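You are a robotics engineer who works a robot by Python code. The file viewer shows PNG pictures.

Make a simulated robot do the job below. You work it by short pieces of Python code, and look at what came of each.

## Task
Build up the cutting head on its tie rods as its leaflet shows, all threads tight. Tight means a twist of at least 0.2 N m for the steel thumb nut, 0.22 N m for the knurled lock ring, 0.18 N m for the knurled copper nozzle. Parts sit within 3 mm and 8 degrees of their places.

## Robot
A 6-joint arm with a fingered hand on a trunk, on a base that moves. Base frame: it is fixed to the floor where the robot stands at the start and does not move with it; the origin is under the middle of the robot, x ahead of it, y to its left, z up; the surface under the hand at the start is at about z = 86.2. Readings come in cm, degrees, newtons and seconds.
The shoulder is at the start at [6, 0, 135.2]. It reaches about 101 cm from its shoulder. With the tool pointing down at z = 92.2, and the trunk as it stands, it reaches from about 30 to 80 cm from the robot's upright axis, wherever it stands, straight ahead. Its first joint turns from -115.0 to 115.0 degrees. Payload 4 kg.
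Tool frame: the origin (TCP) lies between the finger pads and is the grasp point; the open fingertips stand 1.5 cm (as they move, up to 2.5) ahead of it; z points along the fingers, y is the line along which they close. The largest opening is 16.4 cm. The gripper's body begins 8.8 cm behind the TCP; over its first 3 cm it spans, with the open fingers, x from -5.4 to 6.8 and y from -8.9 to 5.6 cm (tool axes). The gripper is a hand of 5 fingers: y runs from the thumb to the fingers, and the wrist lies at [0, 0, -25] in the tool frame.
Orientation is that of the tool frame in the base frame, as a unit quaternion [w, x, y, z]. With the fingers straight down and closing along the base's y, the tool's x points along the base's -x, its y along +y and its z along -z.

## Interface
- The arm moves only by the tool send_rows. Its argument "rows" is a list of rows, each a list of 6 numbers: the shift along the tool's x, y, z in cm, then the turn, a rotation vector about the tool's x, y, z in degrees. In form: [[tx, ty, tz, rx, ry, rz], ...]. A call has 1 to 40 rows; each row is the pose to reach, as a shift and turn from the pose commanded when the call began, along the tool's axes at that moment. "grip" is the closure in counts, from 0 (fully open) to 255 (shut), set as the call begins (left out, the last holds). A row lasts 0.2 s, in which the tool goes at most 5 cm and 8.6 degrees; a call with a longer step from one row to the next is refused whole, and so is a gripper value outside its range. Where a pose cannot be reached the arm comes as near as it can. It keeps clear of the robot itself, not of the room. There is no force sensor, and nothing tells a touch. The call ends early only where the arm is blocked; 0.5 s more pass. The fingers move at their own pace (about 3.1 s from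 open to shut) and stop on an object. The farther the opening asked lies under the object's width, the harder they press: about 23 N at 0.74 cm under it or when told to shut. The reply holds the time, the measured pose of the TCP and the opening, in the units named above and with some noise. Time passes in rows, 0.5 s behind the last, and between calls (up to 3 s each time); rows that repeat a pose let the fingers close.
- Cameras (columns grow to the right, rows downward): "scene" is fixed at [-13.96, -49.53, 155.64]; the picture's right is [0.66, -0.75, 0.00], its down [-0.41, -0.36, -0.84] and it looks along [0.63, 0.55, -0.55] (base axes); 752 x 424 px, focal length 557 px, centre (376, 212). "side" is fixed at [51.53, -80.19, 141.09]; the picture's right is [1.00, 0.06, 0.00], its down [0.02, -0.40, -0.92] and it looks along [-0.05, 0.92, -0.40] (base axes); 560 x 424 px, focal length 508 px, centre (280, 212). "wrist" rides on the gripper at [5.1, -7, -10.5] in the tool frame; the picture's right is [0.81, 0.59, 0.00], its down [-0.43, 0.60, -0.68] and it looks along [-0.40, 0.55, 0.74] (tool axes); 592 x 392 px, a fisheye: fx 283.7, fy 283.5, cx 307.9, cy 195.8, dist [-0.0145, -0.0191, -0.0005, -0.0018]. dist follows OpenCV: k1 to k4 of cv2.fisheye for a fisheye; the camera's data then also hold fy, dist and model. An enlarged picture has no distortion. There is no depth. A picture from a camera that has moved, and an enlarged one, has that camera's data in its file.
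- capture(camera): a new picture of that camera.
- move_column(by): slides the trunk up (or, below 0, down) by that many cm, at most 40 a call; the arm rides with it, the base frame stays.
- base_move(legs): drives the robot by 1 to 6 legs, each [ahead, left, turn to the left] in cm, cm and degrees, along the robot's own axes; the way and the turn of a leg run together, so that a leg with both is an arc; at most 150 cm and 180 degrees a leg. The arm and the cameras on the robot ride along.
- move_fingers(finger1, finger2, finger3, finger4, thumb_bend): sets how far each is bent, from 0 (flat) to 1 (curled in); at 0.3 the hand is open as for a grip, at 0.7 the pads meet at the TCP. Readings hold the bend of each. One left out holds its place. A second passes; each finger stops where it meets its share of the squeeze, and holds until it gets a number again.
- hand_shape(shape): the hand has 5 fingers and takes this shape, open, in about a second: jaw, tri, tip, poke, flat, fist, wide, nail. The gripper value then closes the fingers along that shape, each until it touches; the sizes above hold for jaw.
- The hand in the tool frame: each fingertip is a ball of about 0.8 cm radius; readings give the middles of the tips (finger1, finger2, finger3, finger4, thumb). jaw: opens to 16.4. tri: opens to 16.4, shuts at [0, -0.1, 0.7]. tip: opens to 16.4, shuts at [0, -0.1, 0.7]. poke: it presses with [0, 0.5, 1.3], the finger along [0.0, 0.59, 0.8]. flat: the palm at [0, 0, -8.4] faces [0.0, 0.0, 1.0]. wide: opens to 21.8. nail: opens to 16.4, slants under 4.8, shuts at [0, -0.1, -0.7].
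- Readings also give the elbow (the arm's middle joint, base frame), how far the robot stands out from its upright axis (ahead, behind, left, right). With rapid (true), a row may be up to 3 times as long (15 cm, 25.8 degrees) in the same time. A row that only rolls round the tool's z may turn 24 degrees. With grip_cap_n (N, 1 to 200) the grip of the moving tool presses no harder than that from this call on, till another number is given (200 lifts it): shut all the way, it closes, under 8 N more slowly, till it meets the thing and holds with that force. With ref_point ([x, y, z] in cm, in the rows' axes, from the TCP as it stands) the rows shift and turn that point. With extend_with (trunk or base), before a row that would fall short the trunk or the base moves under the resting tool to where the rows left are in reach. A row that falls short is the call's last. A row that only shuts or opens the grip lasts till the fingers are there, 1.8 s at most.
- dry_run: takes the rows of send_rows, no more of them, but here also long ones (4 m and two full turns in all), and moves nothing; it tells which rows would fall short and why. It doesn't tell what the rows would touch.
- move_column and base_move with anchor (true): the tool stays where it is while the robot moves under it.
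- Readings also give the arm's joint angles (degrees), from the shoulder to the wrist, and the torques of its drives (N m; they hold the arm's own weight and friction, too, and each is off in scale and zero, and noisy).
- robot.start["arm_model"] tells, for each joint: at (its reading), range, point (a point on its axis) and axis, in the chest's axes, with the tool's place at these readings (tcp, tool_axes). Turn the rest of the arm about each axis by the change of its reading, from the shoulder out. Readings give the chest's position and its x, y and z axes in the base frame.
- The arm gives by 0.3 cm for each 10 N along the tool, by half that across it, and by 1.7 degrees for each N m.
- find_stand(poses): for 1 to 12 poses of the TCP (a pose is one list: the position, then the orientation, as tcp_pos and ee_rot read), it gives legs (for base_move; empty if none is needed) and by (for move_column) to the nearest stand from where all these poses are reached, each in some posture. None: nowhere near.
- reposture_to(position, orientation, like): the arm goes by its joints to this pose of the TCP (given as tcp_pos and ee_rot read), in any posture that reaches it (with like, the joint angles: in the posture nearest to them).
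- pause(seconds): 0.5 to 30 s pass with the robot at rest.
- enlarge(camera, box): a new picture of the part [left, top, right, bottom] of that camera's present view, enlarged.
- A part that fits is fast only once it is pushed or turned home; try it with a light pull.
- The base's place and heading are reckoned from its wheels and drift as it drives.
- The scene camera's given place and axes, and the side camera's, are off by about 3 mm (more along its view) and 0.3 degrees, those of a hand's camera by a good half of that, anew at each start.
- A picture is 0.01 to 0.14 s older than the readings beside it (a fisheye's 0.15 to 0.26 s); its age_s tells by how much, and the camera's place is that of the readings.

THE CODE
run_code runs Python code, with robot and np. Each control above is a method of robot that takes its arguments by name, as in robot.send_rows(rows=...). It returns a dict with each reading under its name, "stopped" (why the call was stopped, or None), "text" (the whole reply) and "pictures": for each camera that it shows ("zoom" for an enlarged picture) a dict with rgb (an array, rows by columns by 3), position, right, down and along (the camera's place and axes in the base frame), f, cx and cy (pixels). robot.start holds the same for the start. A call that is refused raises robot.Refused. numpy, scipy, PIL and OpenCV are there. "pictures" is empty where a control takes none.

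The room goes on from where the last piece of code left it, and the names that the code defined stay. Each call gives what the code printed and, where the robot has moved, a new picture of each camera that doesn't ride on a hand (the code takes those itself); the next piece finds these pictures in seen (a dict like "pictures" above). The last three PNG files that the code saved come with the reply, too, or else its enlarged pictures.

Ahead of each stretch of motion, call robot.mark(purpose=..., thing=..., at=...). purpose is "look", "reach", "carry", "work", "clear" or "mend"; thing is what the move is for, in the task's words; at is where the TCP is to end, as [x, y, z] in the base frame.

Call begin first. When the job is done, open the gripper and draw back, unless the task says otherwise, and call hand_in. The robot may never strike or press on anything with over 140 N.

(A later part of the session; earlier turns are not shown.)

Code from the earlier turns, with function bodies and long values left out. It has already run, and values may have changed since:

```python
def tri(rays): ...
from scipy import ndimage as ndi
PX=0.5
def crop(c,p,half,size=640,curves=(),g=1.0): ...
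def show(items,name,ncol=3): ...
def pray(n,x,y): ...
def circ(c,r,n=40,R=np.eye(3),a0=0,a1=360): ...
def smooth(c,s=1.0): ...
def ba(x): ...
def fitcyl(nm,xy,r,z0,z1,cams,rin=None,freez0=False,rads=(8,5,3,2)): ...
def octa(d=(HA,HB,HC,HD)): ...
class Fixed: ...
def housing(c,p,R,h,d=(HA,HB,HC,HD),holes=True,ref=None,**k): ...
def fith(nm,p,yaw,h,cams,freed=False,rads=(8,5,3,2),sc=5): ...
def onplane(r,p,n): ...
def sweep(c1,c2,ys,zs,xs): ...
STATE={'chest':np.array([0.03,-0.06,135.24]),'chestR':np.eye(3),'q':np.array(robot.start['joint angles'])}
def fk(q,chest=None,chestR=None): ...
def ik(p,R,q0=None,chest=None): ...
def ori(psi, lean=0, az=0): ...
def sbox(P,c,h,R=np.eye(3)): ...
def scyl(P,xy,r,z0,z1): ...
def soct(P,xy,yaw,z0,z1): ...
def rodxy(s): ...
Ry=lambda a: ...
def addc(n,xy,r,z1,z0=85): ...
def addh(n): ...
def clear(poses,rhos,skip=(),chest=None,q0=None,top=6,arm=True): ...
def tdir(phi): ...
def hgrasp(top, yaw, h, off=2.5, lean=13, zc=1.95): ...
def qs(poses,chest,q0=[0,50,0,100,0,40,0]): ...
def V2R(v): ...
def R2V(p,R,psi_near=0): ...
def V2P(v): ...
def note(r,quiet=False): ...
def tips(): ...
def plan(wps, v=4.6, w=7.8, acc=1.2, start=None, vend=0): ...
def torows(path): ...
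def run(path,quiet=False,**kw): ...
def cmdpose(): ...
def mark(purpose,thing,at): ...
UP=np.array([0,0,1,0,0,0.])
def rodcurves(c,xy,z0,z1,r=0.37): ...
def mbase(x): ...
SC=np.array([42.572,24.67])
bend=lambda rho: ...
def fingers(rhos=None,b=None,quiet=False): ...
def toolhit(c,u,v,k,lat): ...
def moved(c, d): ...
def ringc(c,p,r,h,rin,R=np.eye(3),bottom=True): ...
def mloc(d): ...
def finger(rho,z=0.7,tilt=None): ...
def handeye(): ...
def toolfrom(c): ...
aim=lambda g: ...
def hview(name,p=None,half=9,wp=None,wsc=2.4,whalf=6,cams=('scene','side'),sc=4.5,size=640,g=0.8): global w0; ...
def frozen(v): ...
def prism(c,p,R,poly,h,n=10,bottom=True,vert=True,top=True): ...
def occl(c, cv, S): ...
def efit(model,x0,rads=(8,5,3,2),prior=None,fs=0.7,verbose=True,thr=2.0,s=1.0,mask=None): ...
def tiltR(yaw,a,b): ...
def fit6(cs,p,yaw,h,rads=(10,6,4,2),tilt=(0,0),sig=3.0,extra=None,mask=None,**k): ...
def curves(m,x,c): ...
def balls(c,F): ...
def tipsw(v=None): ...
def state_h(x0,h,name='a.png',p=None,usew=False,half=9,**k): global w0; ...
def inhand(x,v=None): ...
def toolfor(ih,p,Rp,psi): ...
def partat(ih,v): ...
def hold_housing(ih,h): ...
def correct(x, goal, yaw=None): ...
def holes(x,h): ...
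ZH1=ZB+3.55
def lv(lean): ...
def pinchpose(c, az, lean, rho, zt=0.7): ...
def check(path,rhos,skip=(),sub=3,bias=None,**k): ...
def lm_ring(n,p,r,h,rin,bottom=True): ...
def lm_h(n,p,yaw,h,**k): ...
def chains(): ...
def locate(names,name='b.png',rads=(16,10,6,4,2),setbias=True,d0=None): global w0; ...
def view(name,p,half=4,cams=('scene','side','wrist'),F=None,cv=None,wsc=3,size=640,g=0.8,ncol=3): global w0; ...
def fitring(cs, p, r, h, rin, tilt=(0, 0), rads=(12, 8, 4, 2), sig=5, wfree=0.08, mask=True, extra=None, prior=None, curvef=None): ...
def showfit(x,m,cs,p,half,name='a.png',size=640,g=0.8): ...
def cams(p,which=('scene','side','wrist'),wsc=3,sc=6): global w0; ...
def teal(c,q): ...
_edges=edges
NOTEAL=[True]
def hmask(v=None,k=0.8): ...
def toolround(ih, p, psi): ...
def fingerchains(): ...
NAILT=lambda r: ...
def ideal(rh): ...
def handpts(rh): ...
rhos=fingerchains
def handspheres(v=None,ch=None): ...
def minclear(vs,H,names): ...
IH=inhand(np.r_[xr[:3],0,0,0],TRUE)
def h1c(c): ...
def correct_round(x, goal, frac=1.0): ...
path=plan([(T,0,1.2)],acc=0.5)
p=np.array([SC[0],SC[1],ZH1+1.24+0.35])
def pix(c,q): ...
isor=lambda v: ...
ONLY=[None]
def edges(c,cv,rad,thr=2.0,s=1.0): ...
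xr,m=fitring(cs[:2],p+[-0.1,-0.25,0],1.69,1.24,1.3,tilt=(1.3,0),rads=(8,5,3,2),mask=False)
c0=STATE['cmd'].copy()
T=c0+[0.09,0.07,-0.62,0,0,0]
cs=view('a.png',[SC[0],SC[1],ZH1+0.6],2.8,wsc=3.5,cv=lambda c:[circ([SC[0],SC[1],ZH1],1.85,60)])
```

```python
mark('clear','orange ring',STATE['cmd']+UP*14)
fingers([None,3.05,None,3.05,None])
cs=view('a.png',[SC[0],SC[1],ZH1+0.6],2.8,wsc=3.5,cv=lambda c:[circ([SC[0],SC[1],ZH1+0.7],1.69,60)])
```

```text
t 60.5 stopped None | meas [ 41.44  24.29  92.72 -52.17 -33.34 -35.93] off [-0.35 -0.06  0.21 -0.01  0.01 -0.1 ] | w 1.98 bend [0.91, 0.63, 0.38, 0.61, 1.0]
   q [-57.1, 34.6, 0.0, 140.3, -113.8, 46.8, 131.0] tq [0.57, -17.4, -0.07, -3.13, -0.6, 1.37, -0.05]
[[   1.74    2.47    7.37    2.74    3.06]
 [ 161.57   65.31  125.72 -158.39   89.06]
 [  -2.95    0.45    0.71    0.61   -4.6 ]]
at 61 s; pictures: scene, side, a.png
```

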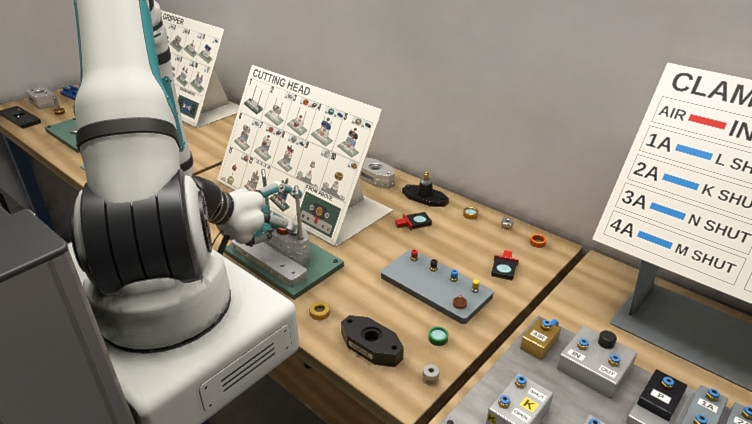

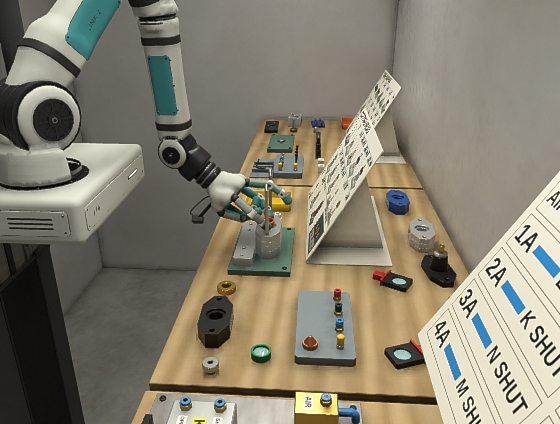

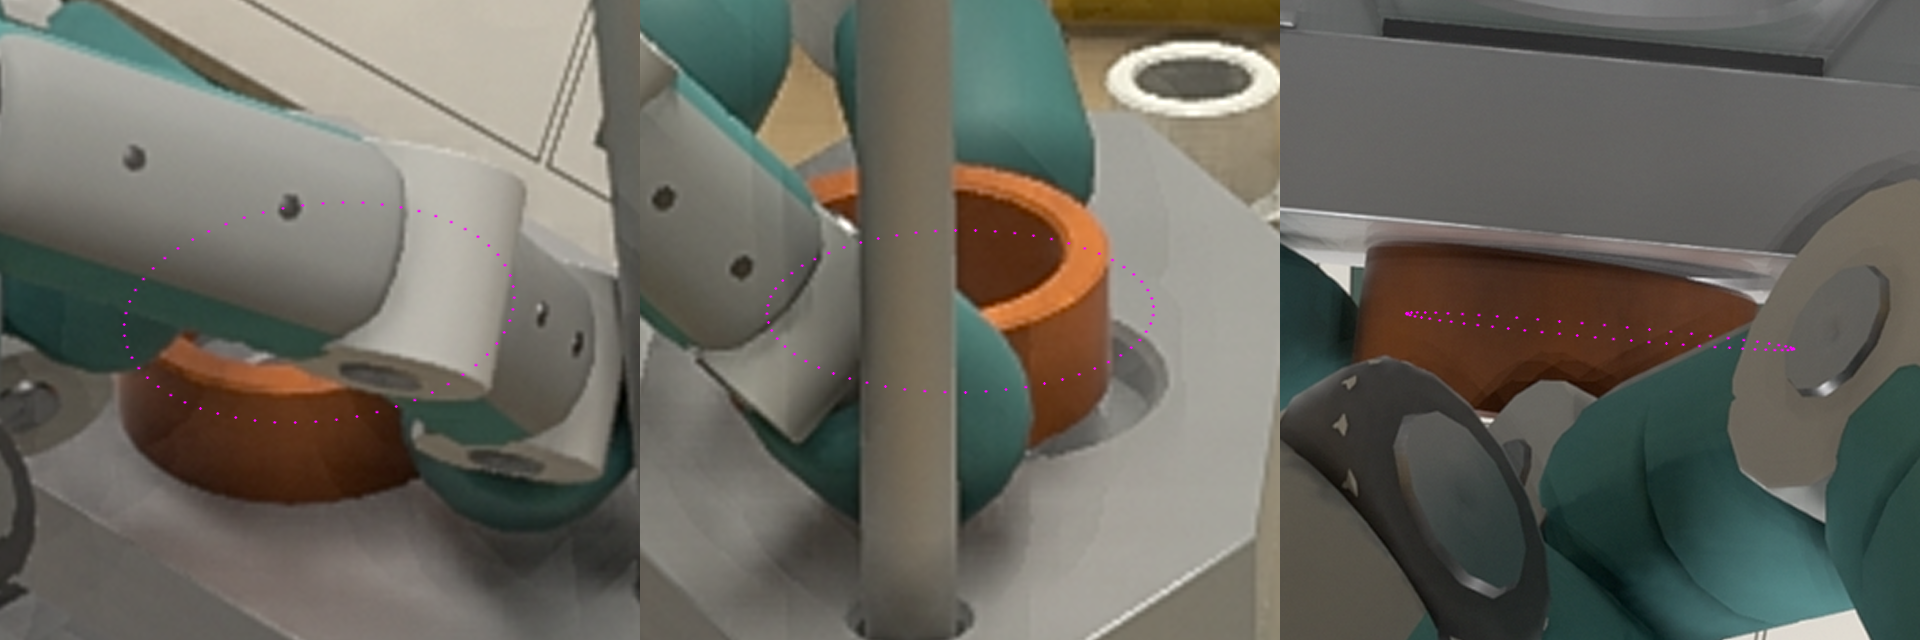

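```python
c0=STATE['cmd'].copy()
T=toolround(IH,[SC[0]-3.2,SC[1]-0.1,ZH1+1.24+0.35],-54.5); T[:3]-=STATE['bias'][:3]; print(T-c0)
mark('mend','orange ring',T)
run(plan([(c0+[-0.5,0,0.3,0,0,0],0.3,0.5),(T,0,1.2)],acc=0.5)); print(tips())
p=np.array([SC[0]-0.4,SC[1]-0.1,ZH1+0.95]); cs=cams(p,wsc=2.6)
ONLY[0]=isor; xr,m=fitring(cs,p,1.69,1.24,1.3,tilt=(0,9),rads=(14,8,5,3,2),wfree=0.2); ONLY[0]=None; print(xr,'off',xr[:3]-[SC[0],SC[1],ZH1]); showfit(xr,m,cs,p,3.5)
```

```text
[-3.27  0.12  0.53 -2.34  5.14 -3.  ]
t 62.1 stopped None | meas [ 38.53  24.52  93.06 -54.31 -28.57 -38.65] off [ 0.01  0.05  0.02  0.19 -0.36  0.18] | w 1.89 bend [0.92, 0.59, 0.38, 0.59, 1.0]
   q [-60.4, 31.9, 0.0, 144.8, -116.3, 46.5, 139.8] tq [-0.75, -15.75, 0.06, -0.53, 0.23, 0.79, -0.06]
[[   1.78    3.05    7.37    3.      3.06]
 [ 166.67   54.48  125.72 -162.35   89.06]
 [  -3.06    0.71    0.71    0.71   -4.6 ]]
  fit: n 173 of 294 med 0.45 in1px 0.87
[42.5  24.57 93.04 -9.77 14.7   0.15  0.15 -0.16] off [-0.07 -0.1   1.15]
at 62 s; pictures: scene, side, a.png
```

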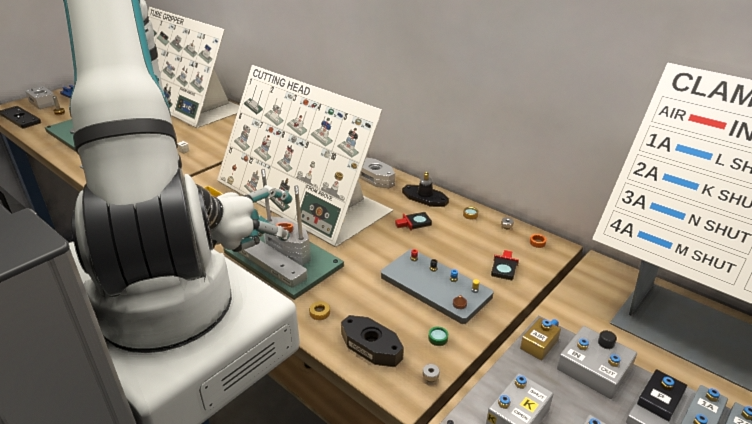

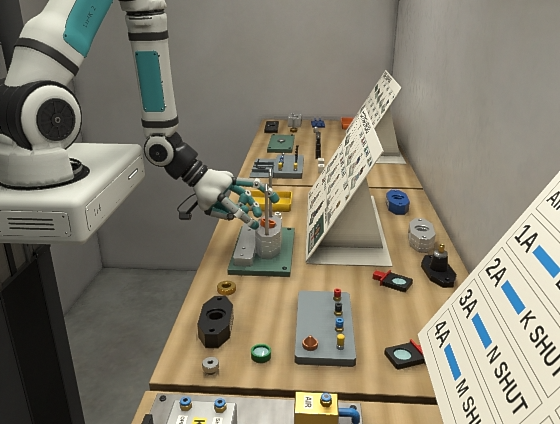

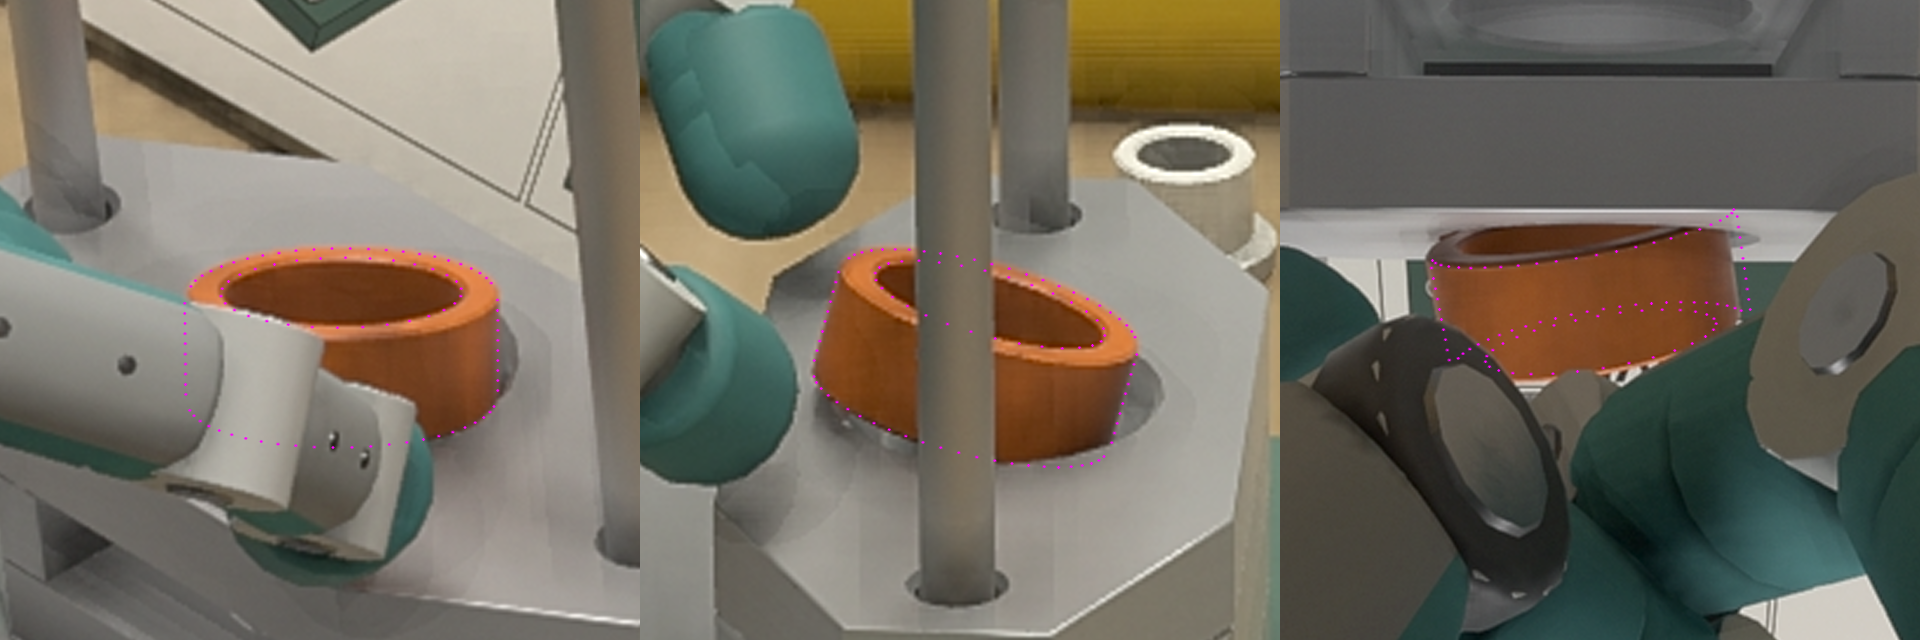

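```python
STATE['bias']=np.array([0.03,0.2,-0.08,0,0,0])
F=tipsw(); print(F[[1,3]]-[SC[0],SC[1],ZH1])
def tipto(k,p,v=None):
    v=(STATE['cmd'] if v is None else v).copy(); v[:3]+=np.array(p,float)-tipsw(v+STATE['bias'])[k]; return v
u=np.array([0.8,0.6,0]); C0=np.array([SC[0],SC[1],ZH1+1.02])
path=plan([(tipto(3,C0-u*3.1),0.5,0.8),(tipto(3,C0-u*2.3),0,0.25)],acc=0.4); check(path,rhos(),top=4)
mark('mend','orange ring',path[-1])
run(path); print(tips())
p=np.array([SC[0],SC[1],ZH1+0.75]); cs=cams(p,wsc=2.6)
ONLY[0]=isor; xr,m=fitring(cs,p,1.69,1.24,1.3,tilt=(0,0),rads=(14,8,5,3,2),wfree=0.2); ONLY[0]=None; print(xr,'off',xr[:3]-[SC[0],SC[1],ZH1]); showfit(xr,m,cs,p,3.5)
```

```text
[[-2.82  2.88  1.31]
 [-2.89 -2.86  1.3 ]]
 rows 5 | every row is in reach
 clear: [(0.22, 'stack', 'f4', 9), (0.7, 'rod2', 'f2', 15), (2.28, 'rod1', 'f4', 0), (3.69, 'manifold', 'f1', 15)]
 q end [ -60.   34.    0.  142. -116.   46.  139.] min [ -60.   33.    0.  142. -117.   46.  139.] max [ -60.   34.    0.  145. -116.   47.  141.] ik err 0.00
t 63.6 stopped None | meas [ 39.45  26.04  92.81 -54.48 -28.48 -38.56] off [-0.12  0.09  0.05  0.02 -0.27  0.27] | w 1.89 bend [0.92, 0.59, 0.38, 0.59, 1.0]
   q [-60.3, 33.2, 0.0, 141.8, -114.8, 45.7, 137.5] tq [-0.52, -16.11, 0.54, -2.01, -0.16, 0.95, 0.07]
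[[   1.73    3.05    7.37    3.2     3.13]
 [ 162.51   54.48  125.72 -161.06   88.9 ]
 [  -3.25    0.71    0.71    0.58   -4.74]]
  fit: n 75 of 294 med 0.64 in1px 0.79
[ 42.55  25.13  92.78 -14.56   4.1    0.04   0.35   0.23] off [-0.02  0.46  0.89]
at 64 s; pictures: scene, side, a.png
```

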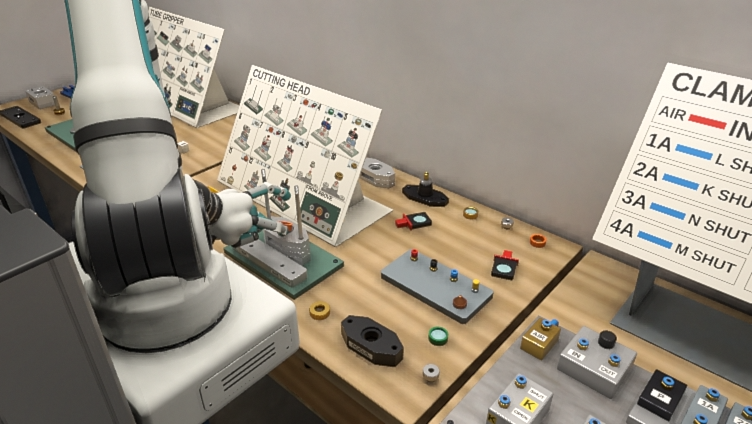

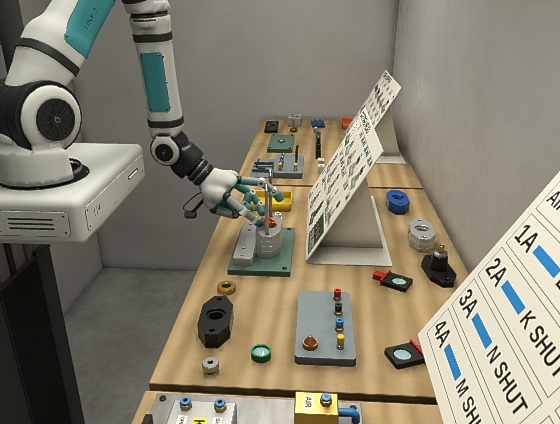

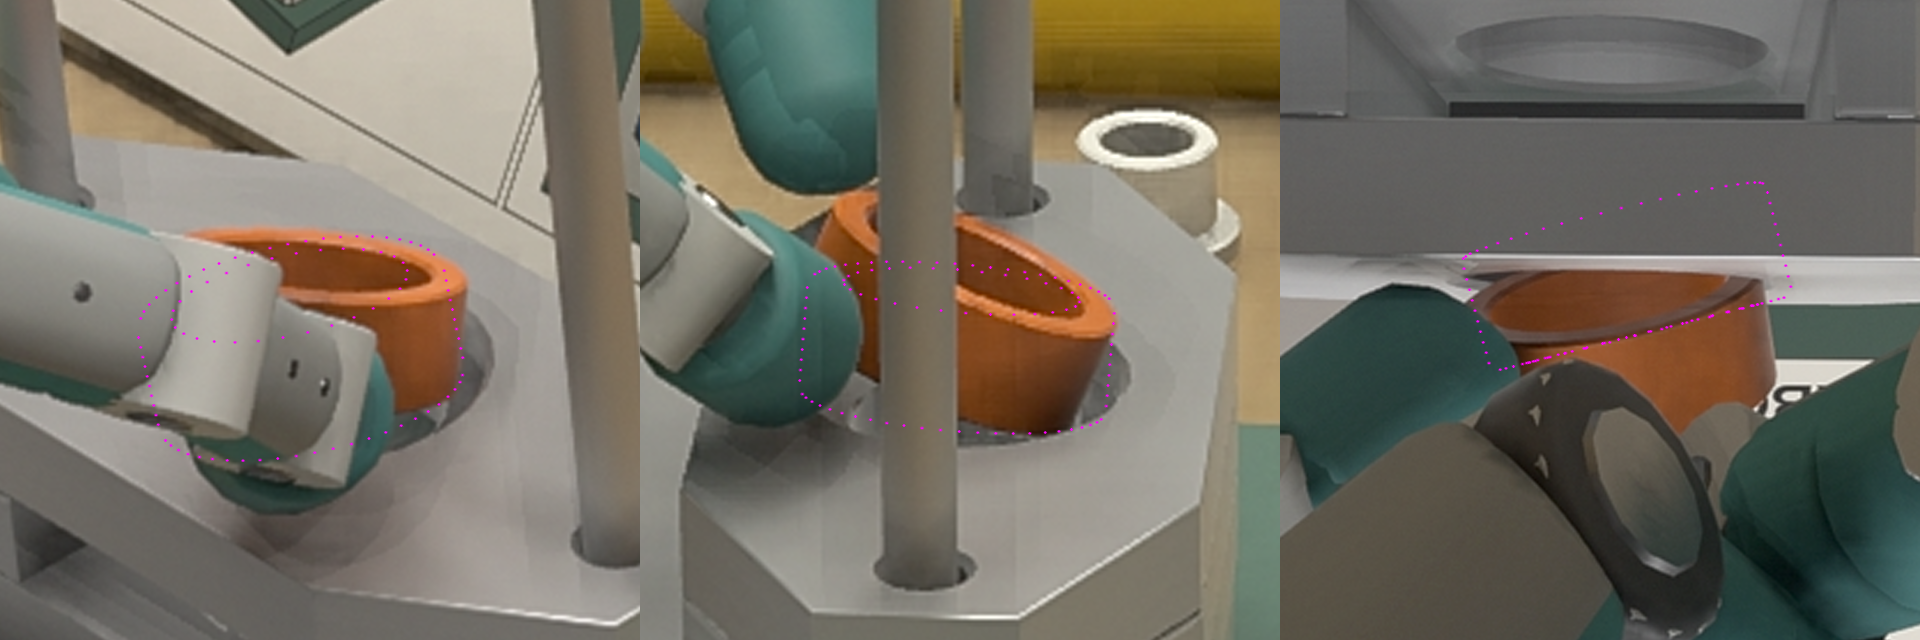

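```python
path=plan([(tipto(3,C0-u*3.1+[0,0,0.1]),0.4,0.5),(tipto(3,C0-u*2.9+[0,0,1.9]),0,1.0)],acc=0.5); check(path,rhos(),top=3)
mark('mend','orange ring',path[-1])
run(path); print(tips())
p=np.array([SC[0],SC[1],ZH1+1.15]); cs=cams(p,wsc=2.6)
ONLY[0]=isor; xr,m=fitring(cs,p,1.69,1.24,1.3,tilt=(-10,15),sig=20,rads=(14,8,5,3,2),wfree=0.2); ONLY[0]=None; print(xr,'off',xr[:3]-[SC[0],SC[1],ZH1]); showfit(xr,m,cs,p,3.5)
```

```text
rows 5 | every row is in reach
 clear: [(0.24, 'stack', 'f2', 2), (0.7, 'rod2', 'f2', 0), (2.41, 'rod1', 'f4', 0)]
 q end [ -60.   30.    0.  143. -113.   45.  136.] min [ -60.   30.    0.  142. -116.   45.  136.] max [ -60.   34.    0.  143. -113.   46.  139.] ik err 0.00
t 65.3 stopped None | meas [ 39.04  25.82  94.67 -54.31 -28.47 -38.61] off [-0.15  0.02  0.09  0.19 -0.26  0.23] | w 1.8 bend [0.93, 0.59, 0.38, 0.59, 1.0]
   q [-60.7, 29.3, 0.0, 143.5, -112.5, 44.8, 134.7] tq [-0.43, -15.23, 0.2, -0.96, 0.15, 0.85, -0.02]
[[   1.8     3.05    7.37    2.99    3.04]
 [ 160.56   54.48  125.72 -163.5    90.57]
 [  -3.31    0.71    0.71    0.7    -4.58]]
  fit: n 158 of 294 med 0.35 in1px 0.85
[42.52 24.75 93.03  0.49 18.6   0.04  0.19 -0.06] off [-0.05  0.08  1.14]
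at 65 s; pictures: scene, side, a.png
```

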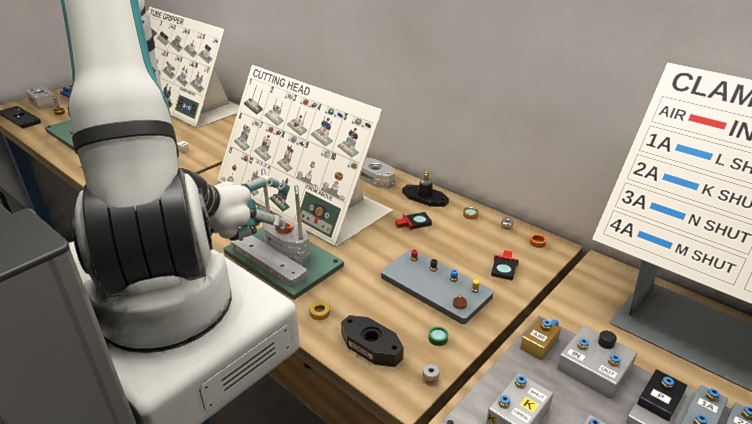

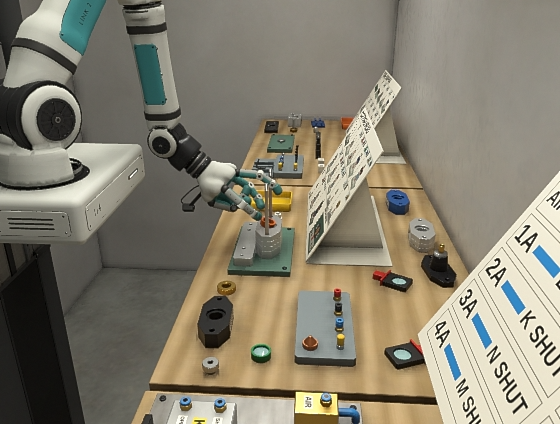

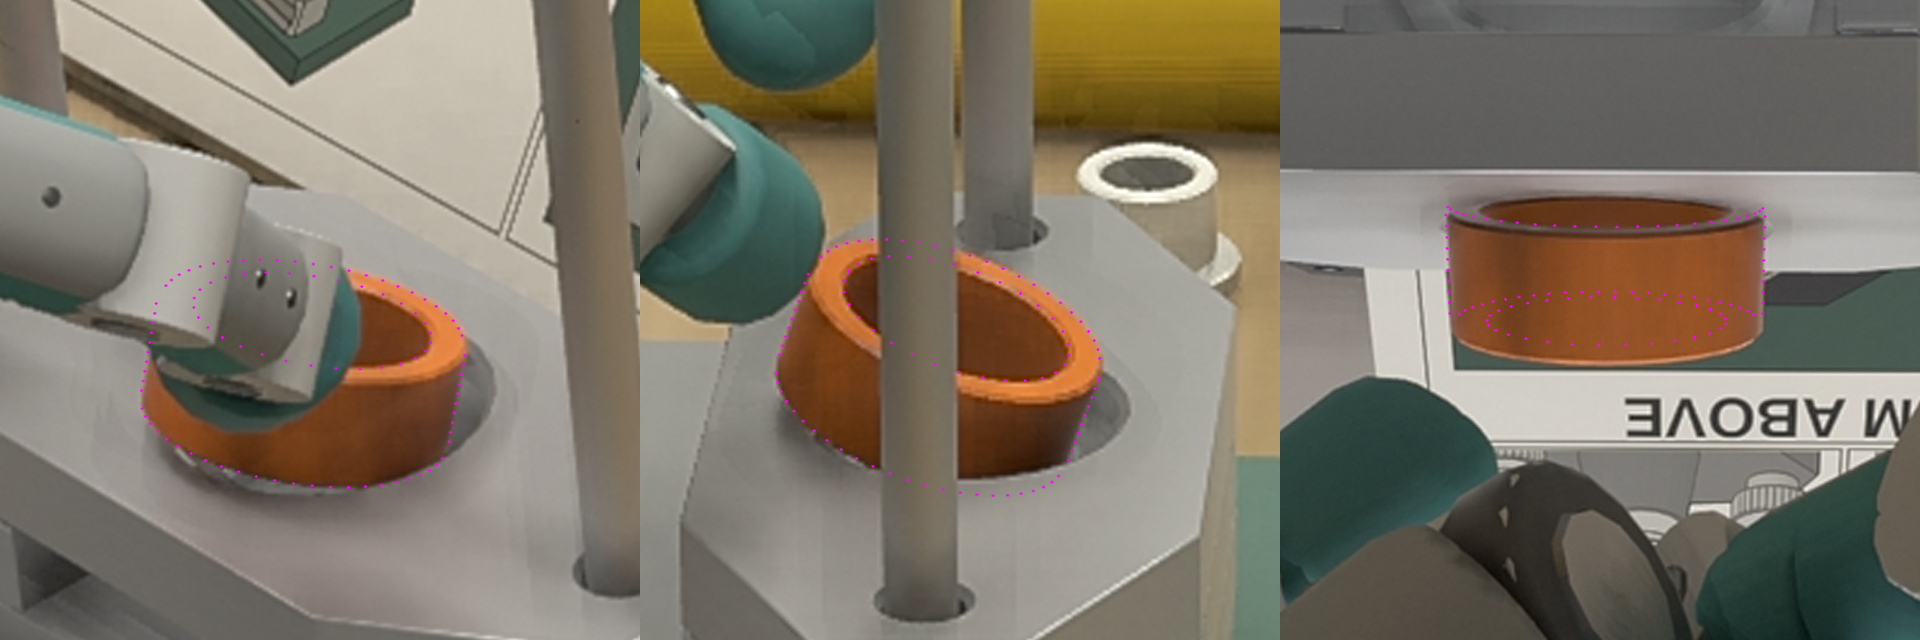

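```python
fingers([None,1.4,None,1.4,None])
Q=np.array([SC[0]-1.55,SC[1]+0.05,ZH1])
path=plan([(tipto(3,Q+[0,0,2.95]),0.4,0.8),(tipto(3,Q+[0.1,0,1.2]),0,0.35)],acc=0.4); check(path,rhos(),top=4)
print(tipsw()[[1,3]]-[SC[0],SC[1],ZH1],tipsw(path[-1]+STATE['bias'])[[1,3]]-[SC[0],SC[1],ZH1])
```

```text
t 66.3 stopped None | meas [ 39.04  25.82  94.67 -54.31 -28.57 -38.65] off [-0.15  0.02  0.09  0.19 -0.36  0.18] | w 1.94 bend [0.92, 0.66, 0.38, 0.66, 1.0]
   q [-60.7, 29.3, 0.0, 143.5, -112.5, 44.9, 134.7] tq [-0.49, -15.29, 0.14, -1.66, 0.07, 0.82, 0.04]
[[   1.75    1.58    7.37    1.59    3.13]
 [ 159.9    55.3   125.72 -162.47   90.18]
 [  -3.1     0.6     0.71    0.6    -4.78]]
 rows 7 | every row is in reach
 clear: [(0.4, 'stack', 'f4', 21), (0.97, 'rod2', 'f2', 21), (2.83, 'rod1', 'f4', 21), (4.04, 'manifold', 'f1', 21)]
 q end [ -59.   33.    0.  141. -116.   45.  137.] min [ -60.   30.    0.  141. -116.   44.  134.] max [ -59.   33.    0.  143. -113.   45.  137.] ik err 0.00
[[-2.54  2.82  2.6 ]
 [-2.58 -0.19  2.58]] [[-1.41  3.05  1.21]
 [-1.45  0.05  1.2 ]]
at 66 s; pictures: scene, side
```

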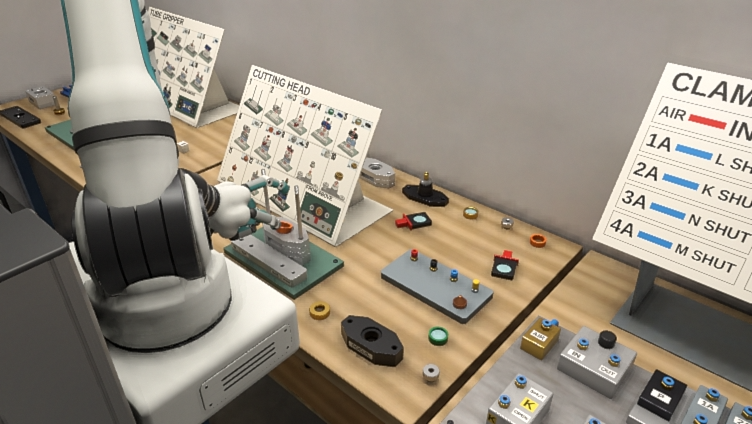

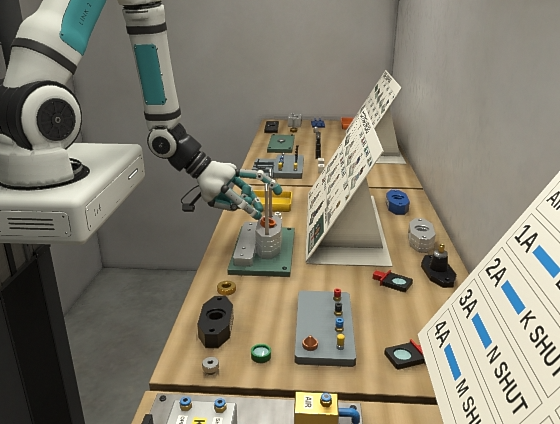

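```python
mark('work','orange ring',path[-1])
run(path); print(tips())
p=np.array([SC[0],SC[1],ZH1+0.75]); cs=cams(p,wsc=2.6)
ONLY[0]=isor; xr,m=fitring(cs,p,1.69,1.24,1.3,tilt=(0,0),sig=20,rads=(14,8,5,3,2),wfree=0.2); ONLY[0]=None; print(xr,'off',xr[:3]-[SC[0],SC[1],ZH1]); showfit(xr,m,cs,p,3.5)
```

```text
t 68.2 stopped None | meas [ 40.23  26.18  93.25 -54.42 -28.17 -38.63] off [-0.09  0.14  0.05  0.08  0.05  0.2 ] | w 2.04 bend [0.91, 0.67, 0.38, 0.67, 1.0]
   q [-59.0, 32.4, 0.0, 141.5, -115.4, 45.0, 136.6] tq [0.08, -16.23, 0.47, -1.08, -0.01, 0.77, 0.02]
[[   1.8     1.39    7.37    1.54    3.07]
 [ 162.87   55.85  125.72 -150.95   88.88]
 [  -2.91    0.75    0.71    0.66   -4.67]]
  fit: n 14 of 294 med 0.25 in1px 0.93
[42.55 24.88 92.74 -0.94 10.83 -0.02  0.27 -0.22] off [-0.03  0.21  0.85]
at 68 s; pictures: scene, side, a.png
```

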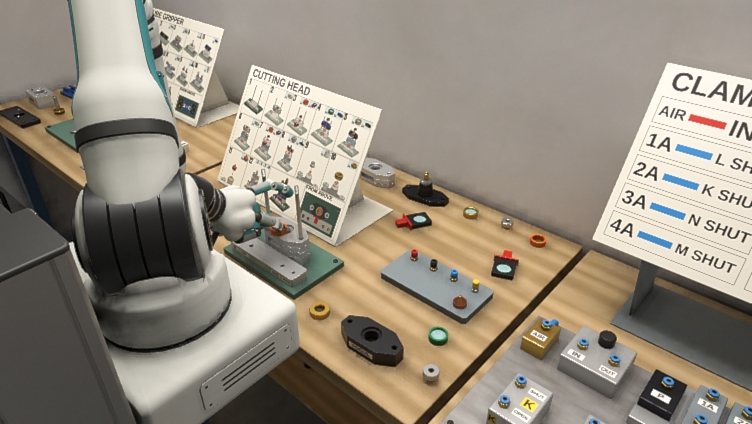

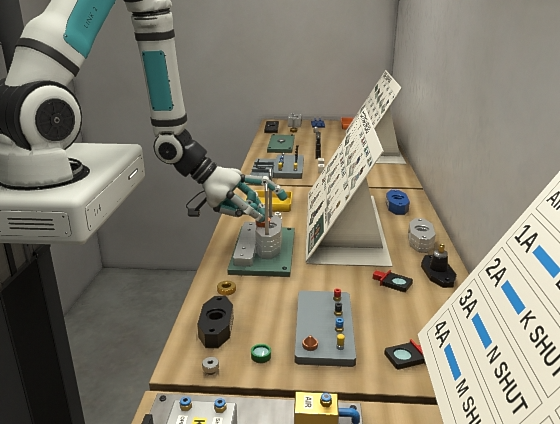

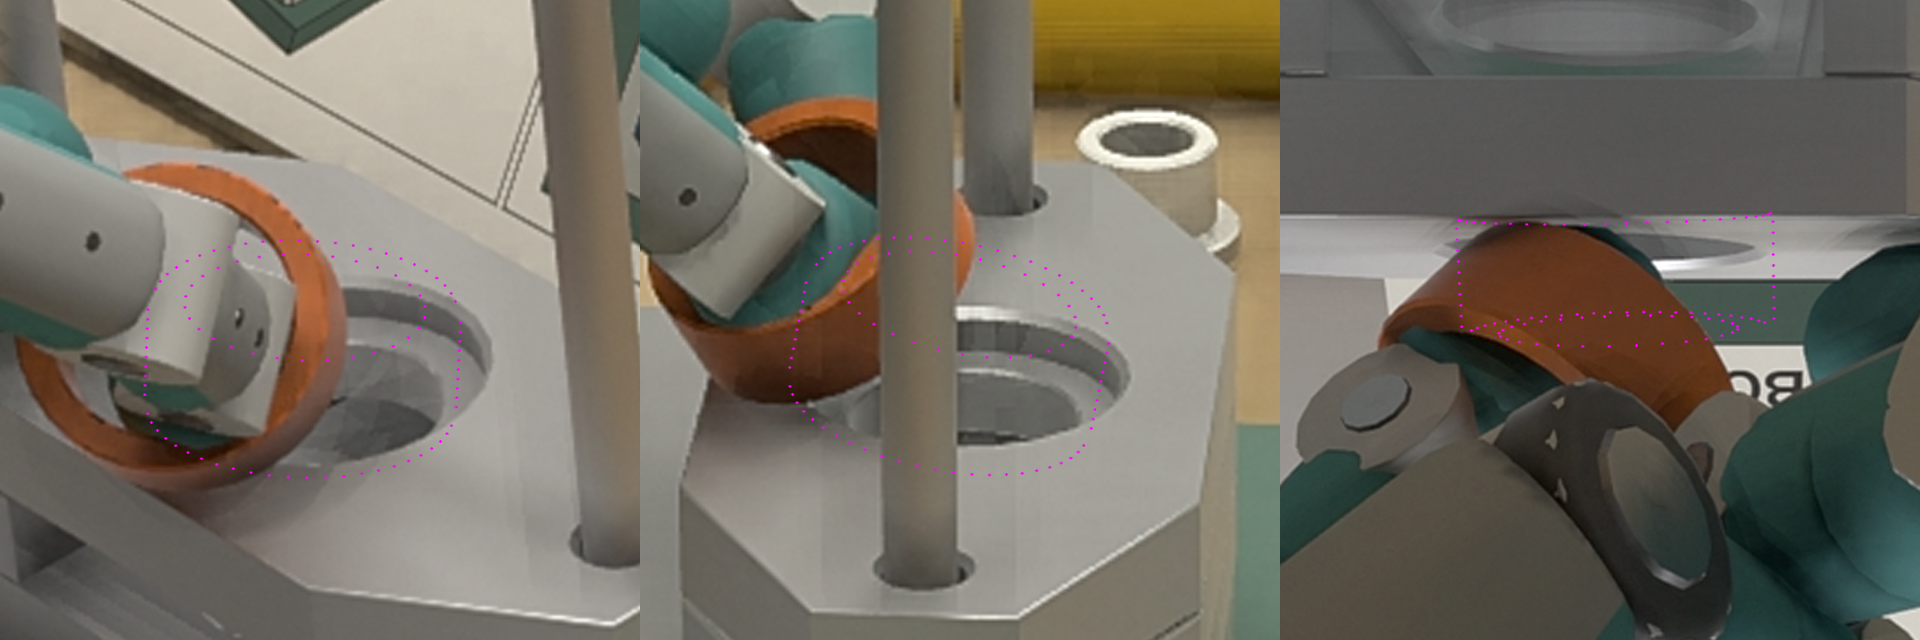

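```python
p=tri([pray('a',172,318),pray('a',765,215)]); print(p,p[0]-[SC[0],SC[1],ZH1]); p=p[0]
cs=cams(p,wsc=2.6)
ONLY[0]=isor; xr,m=fitring(cs,p,1.69,1.24,1.3,tilt=(25,-32),sig=20,rads=(16,12,8,5,3,2),wfree=0.1,mask=False); ONLY[0]=None; print(xr,'off',xr[:3]-[SC[0],SC[1],ZH1]); showfit(xr,m,cs,p,3.5)
Rr=tiltR(0,*xr[3:5]); B=circ(xr[:3]-Rr[:,2]*1.24,1.69,72,Rr); print('axis',Rr[:,2],'lowest',B[B[:,2].argmin()]-[SC[0],SC[1],ZH1])
STATE['bias']=np.array([-0.06,0.33,-0.03,0,0,0])
p0,R=V2P(STATE['cmd']+STATE['bias']); ch=[p0+R@q for q in rhos()[3]]; print(np.array(ch)-[SC[0],SC[1],ZH1]); print('in ring frame',(np.array(ch)-xr[:3])@Rr)
```

```text
(array([40.46, 24.46, 93.9 ]), [0.03176859954088531, 0.03176859954090103]) [-2.11 -0.21  2.01]
  fit: n 104 of 294 med 0.62 in1px 0.70
[41.15 24.83 93.33  4.35 -3.88  0.06  0.23 -0.32] off [-1.42  0.16  1.44]
axis [-0.07 -0.08  0.99] lowest [-2.42 -1.03  0.03]
[[-8.09 -2.63  8.35]
 [-4.38 -3.08  4.98]
 [-2.82 -1.15  2.62]
 [-1.71  0.16  0.97]]
in ring frame [[-6.17 -2.24  7.54]
 [-2.7  -2.95  3.97]
 [-1.31 -1.21  1.37]
 [-0.32 -0.03 -0.44]]
at 68 s; pictures: a.png
```

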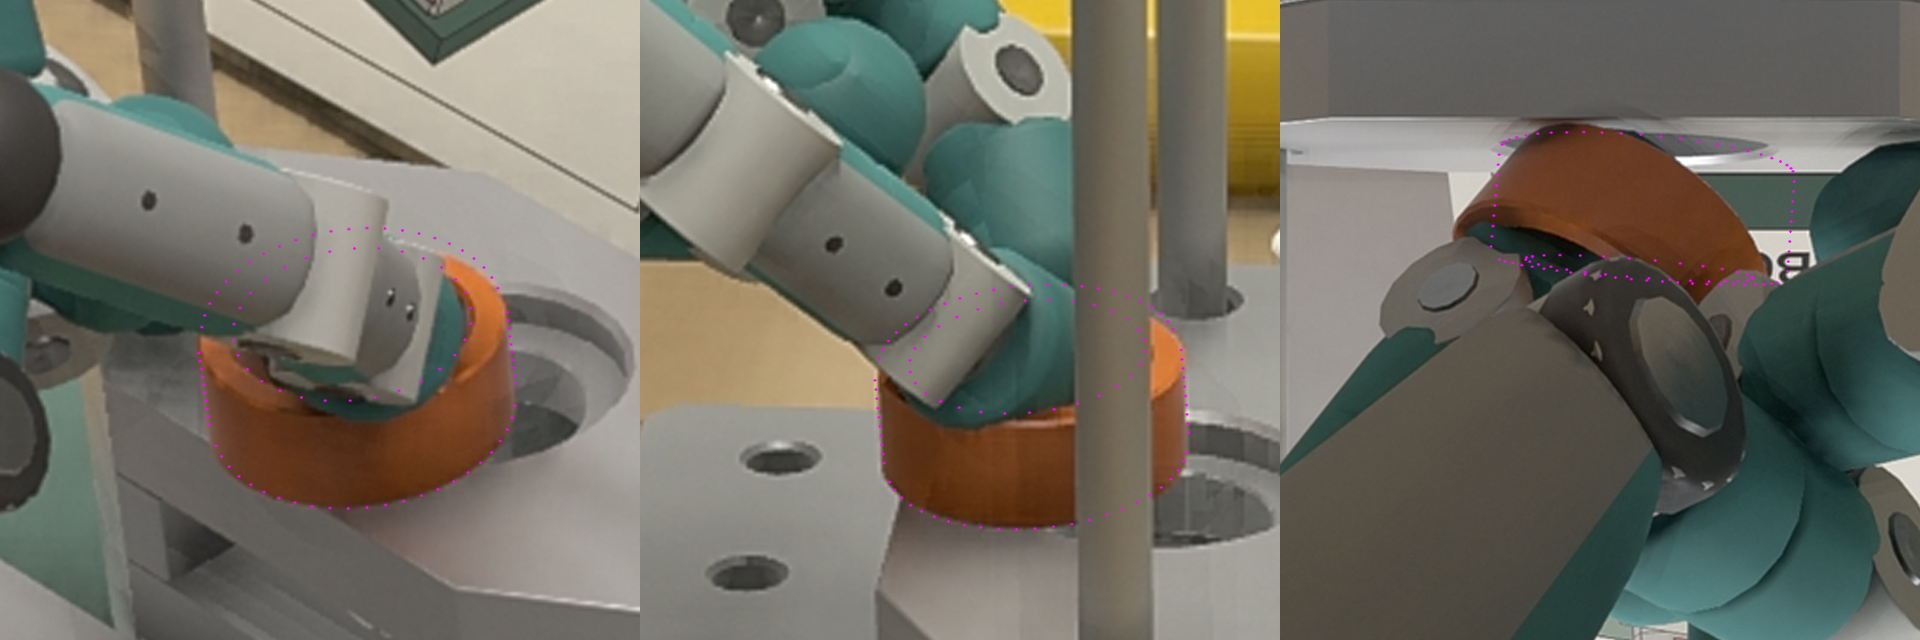

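```python
H=handpts(rhos()); tip4=np.array(STATE['r']['fingertips'][3]); dist4=rhos()[3][3]-rhos()[3][2]; dist4/=np.linalg.norm(dist4)
res=[]
for psi in range(-60,10,6):
    for lean in (25,32,40,48):
        for az in (150,160,170,180,190,200):
            a=np.radians(az-psi); v=np.r_[0,0,0,psi,lean*np.cos(a),lean*np.sin(a)]; R=V2R(v); v[:3]=np.array([SC[0]+0.6,SC[1],ZH1+1.0])-R@tip4
            wr=v[:3]-R[:,2]*25; dw=np.linalg.norm(wr-STATE['chest']-[6,0,0])
            if dw<27.5: continue
            Hk=H[H[:,4]!=3]
            res.append((min(minclear([v],H,['rod1','rod2'])[0],minclear([v],Hk,['stack'])[0]+0.3),psi,lean,az,round(dw,1),round(np.degrees(np.arccos(-(R@dist4)[2]))),minclear([v],H,['rod1','rod2'])))
for r_ in sorted(res,reverse=True)[:10]: print(r_)
p0,R=V2P(STATE['cmd']); print(np.linalg.norm(p0-R[:,2]*25-STATE['chest']-[6,0,0]))
```

```text
(0.21, -30, 32, 190, np.float64(33.7), 31, (0.25, 'rod2', 'f2'))
(0.21, -36, 48, 190, np.float64(31.2), 42, (0.21, 'rod2', 'f2'))
(0.16999999999999998, -30, 40, 190, np.float64(32.1), 34, (0.25, 'rod2', 'f3'))
(0.09, -36, 40, 190, np.float64(32.2), 37, (0.09, 'rod2', 'f2'))
(0.05, -60, 48, 200, np.float64(29.5), 60, (0.05, 'rod2', 'f2'))
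(0.03, -30, 48, 190, np.float64(31.2), 38, (0.03, 'rod2', 'f3'))
(0.01, -24, 32, 200, np.float64(32.4), 33, (0.01, 'rod1', 'f4'))
(0.01, -42, 48, 190, np.float64(31.3), 45, (0.01, 'rod2', 'f2'))
(-0.02, -18, 25, 200, np.float64(34.4), 28, (-0.02, 'rod1', 'palm'))
(-0.02, -54, 48, 200, np.float64(29.5), 57, (-0.02, 'rod1', 'f4'))
32.64030329480622
at 68 s; pictures: none, as the robot has not moved
```

```python
def posefor(k,p,psi,lean,az):
    a=np.radians(az-psi); v=np.r_[0,0,0,psi,lean*np.cos(a),lean*np.sin(a)]; v[:3]=np.array(p,float)-V2R(v)@np.array(STATE['r']['fingertips'][k]); return v
res=[]
for psi in range(-40,-18,2):
    for lean in (28,32,36,40,44):
        for az in range(184,200,2):
            v=posefor(3,[SC[0]+0.5,SC[1],ZH1+1.0],psi,lean,az); res.append((min(minclear([v],H,['rod1','rod2'])[0],minclear([v],H[H[:,4]!=3],['stack'])[0]+0.2),psi,lean,az,minclear([v],H,['rod1','rod2']),minclear([v],H[H[:,4]!=3],['stack'])))
for r_ in sorted(res,reverse=True)[:5]: print(r_)
_,psi,lean,az,*_=sorted(res,reverse=True)[0]
cur=STATE['cmd']+STATE['bias']; t0=tipsw()[3]; t1=np.array([SC[0]-0.5,SC[1]+0.05,ZH1+1.05]); v1=posefor(3,t1,psi,lean,az)
path=[]
for t in (np.sin(np.linspace(-np.pi/2,np.pi/2,13))[1:]+1)/2:
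    v=cur*(1-t)+v1*t; v[:3]=t0*(1-t)+t1*t-V2R(v)@tip4; path.append(aim(v))
path=np.array(path); check(path,rhos(),top=4)
```

```text
(0.22, -30, 28, 194, (0.22, 'rod1', 'f4'), (0.02, 'stack', 'f2'))
(0.22, -36, 44, 190, (0.22, 'rod2', 'f2'), (0.06, 'stack', 'f2'))
(0.19, -28, 28, 196, (0.19, 'rod1', 'f4'), (0.02, 'stack', 'f2'))
(0.19, -32, 32, 192, (0.19, 'rod1', 'f4'), (0.01, 'stack', 'f2'))
(0.19, -34, 44, 190, (0.27, 'rod1', 'f4'), (-0.01, 'stack', 'f2'))
 rows 12 | every row is in reach
 clear: [(0.07, 'stack', 'f2', 34), (0.35, 'rod1', 'f4', 35), (0.41, 'rod2', 'f3', 36), (3.83, 'manifold', 'f2', 36)]
 q end [ -44.   23.    0.  140. -121.   16.  103.] min [ -59.   23.    0.  140. -127.   16.  103.] max [ -44.   33.    0.  143. -116.   45.  137.] ik err 0.00
at 68 s; pictures: scene, side
```

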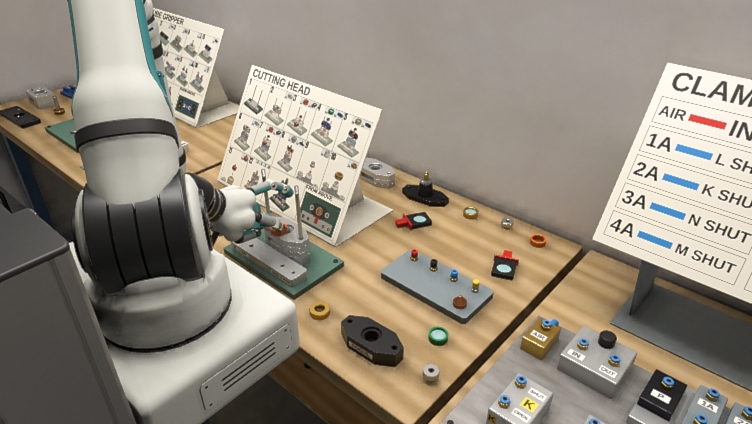

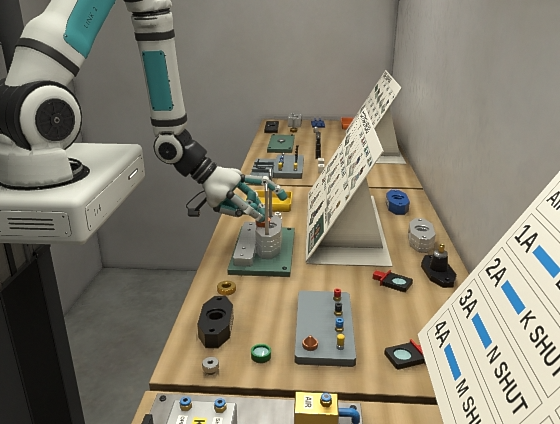

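```python
note(robot.pause(seconds=0.5)); print(tips())
p=np.array([SC[0]-1.4,SC[1]+0.15,ZH1+1.35]); cs=cams(p,wsc=2.6)
ONLY[0]=isor; xr,m=fitring(cs,p,1.69,1.24,1.3,tilt=(3,-3),sig=20,rads=(16,12,8,5,3,2),wfree=0.1,mask=False); ONLY[0]=None; print(xr,'off',xr[:3]-[SC[0],SC[1],ZH1]); showfit(xr,m,cs,p,3.5)
print(tipsw()[[1,3]]-[SC[0],SC[1],ZH1])
```

```text
t 69.0 stopped None | meas [ 40.22  26.17  93.28 -54.42 -28.17 -38.63] off [-0.1   0.13  0.08  0.08  0.05  0.2 ] | w 2.05 bend [0.91, 0.67, 0.38, 0.67, 1.0]
   q [-59.0, 32.4, 0.0, 141.5, -115.4, 45.0, 136.7] tq [-0.66, -15.86, 0.24, -1.16, 0.05, 0.81, -0.01]
[[   1.8     1.39    7.37    1.41    3.01]
 [ 162.87   55.85  125.72 -163.5    90.95]
 [  -2.91    0.75    0.71    0.69   -4.67]]
  fit: n 162 of 294 med 0.44 in1px 0.86
[41.07 24.76 93.24  0.24  0.44 -0.21  0.32 -0.08] off [-1.5   0.09  1.35]
[[-1.43  3.    1.12]
 [-1.5   0.36  1.16]]
at 69 s; pictures: scene, side, a.png
```

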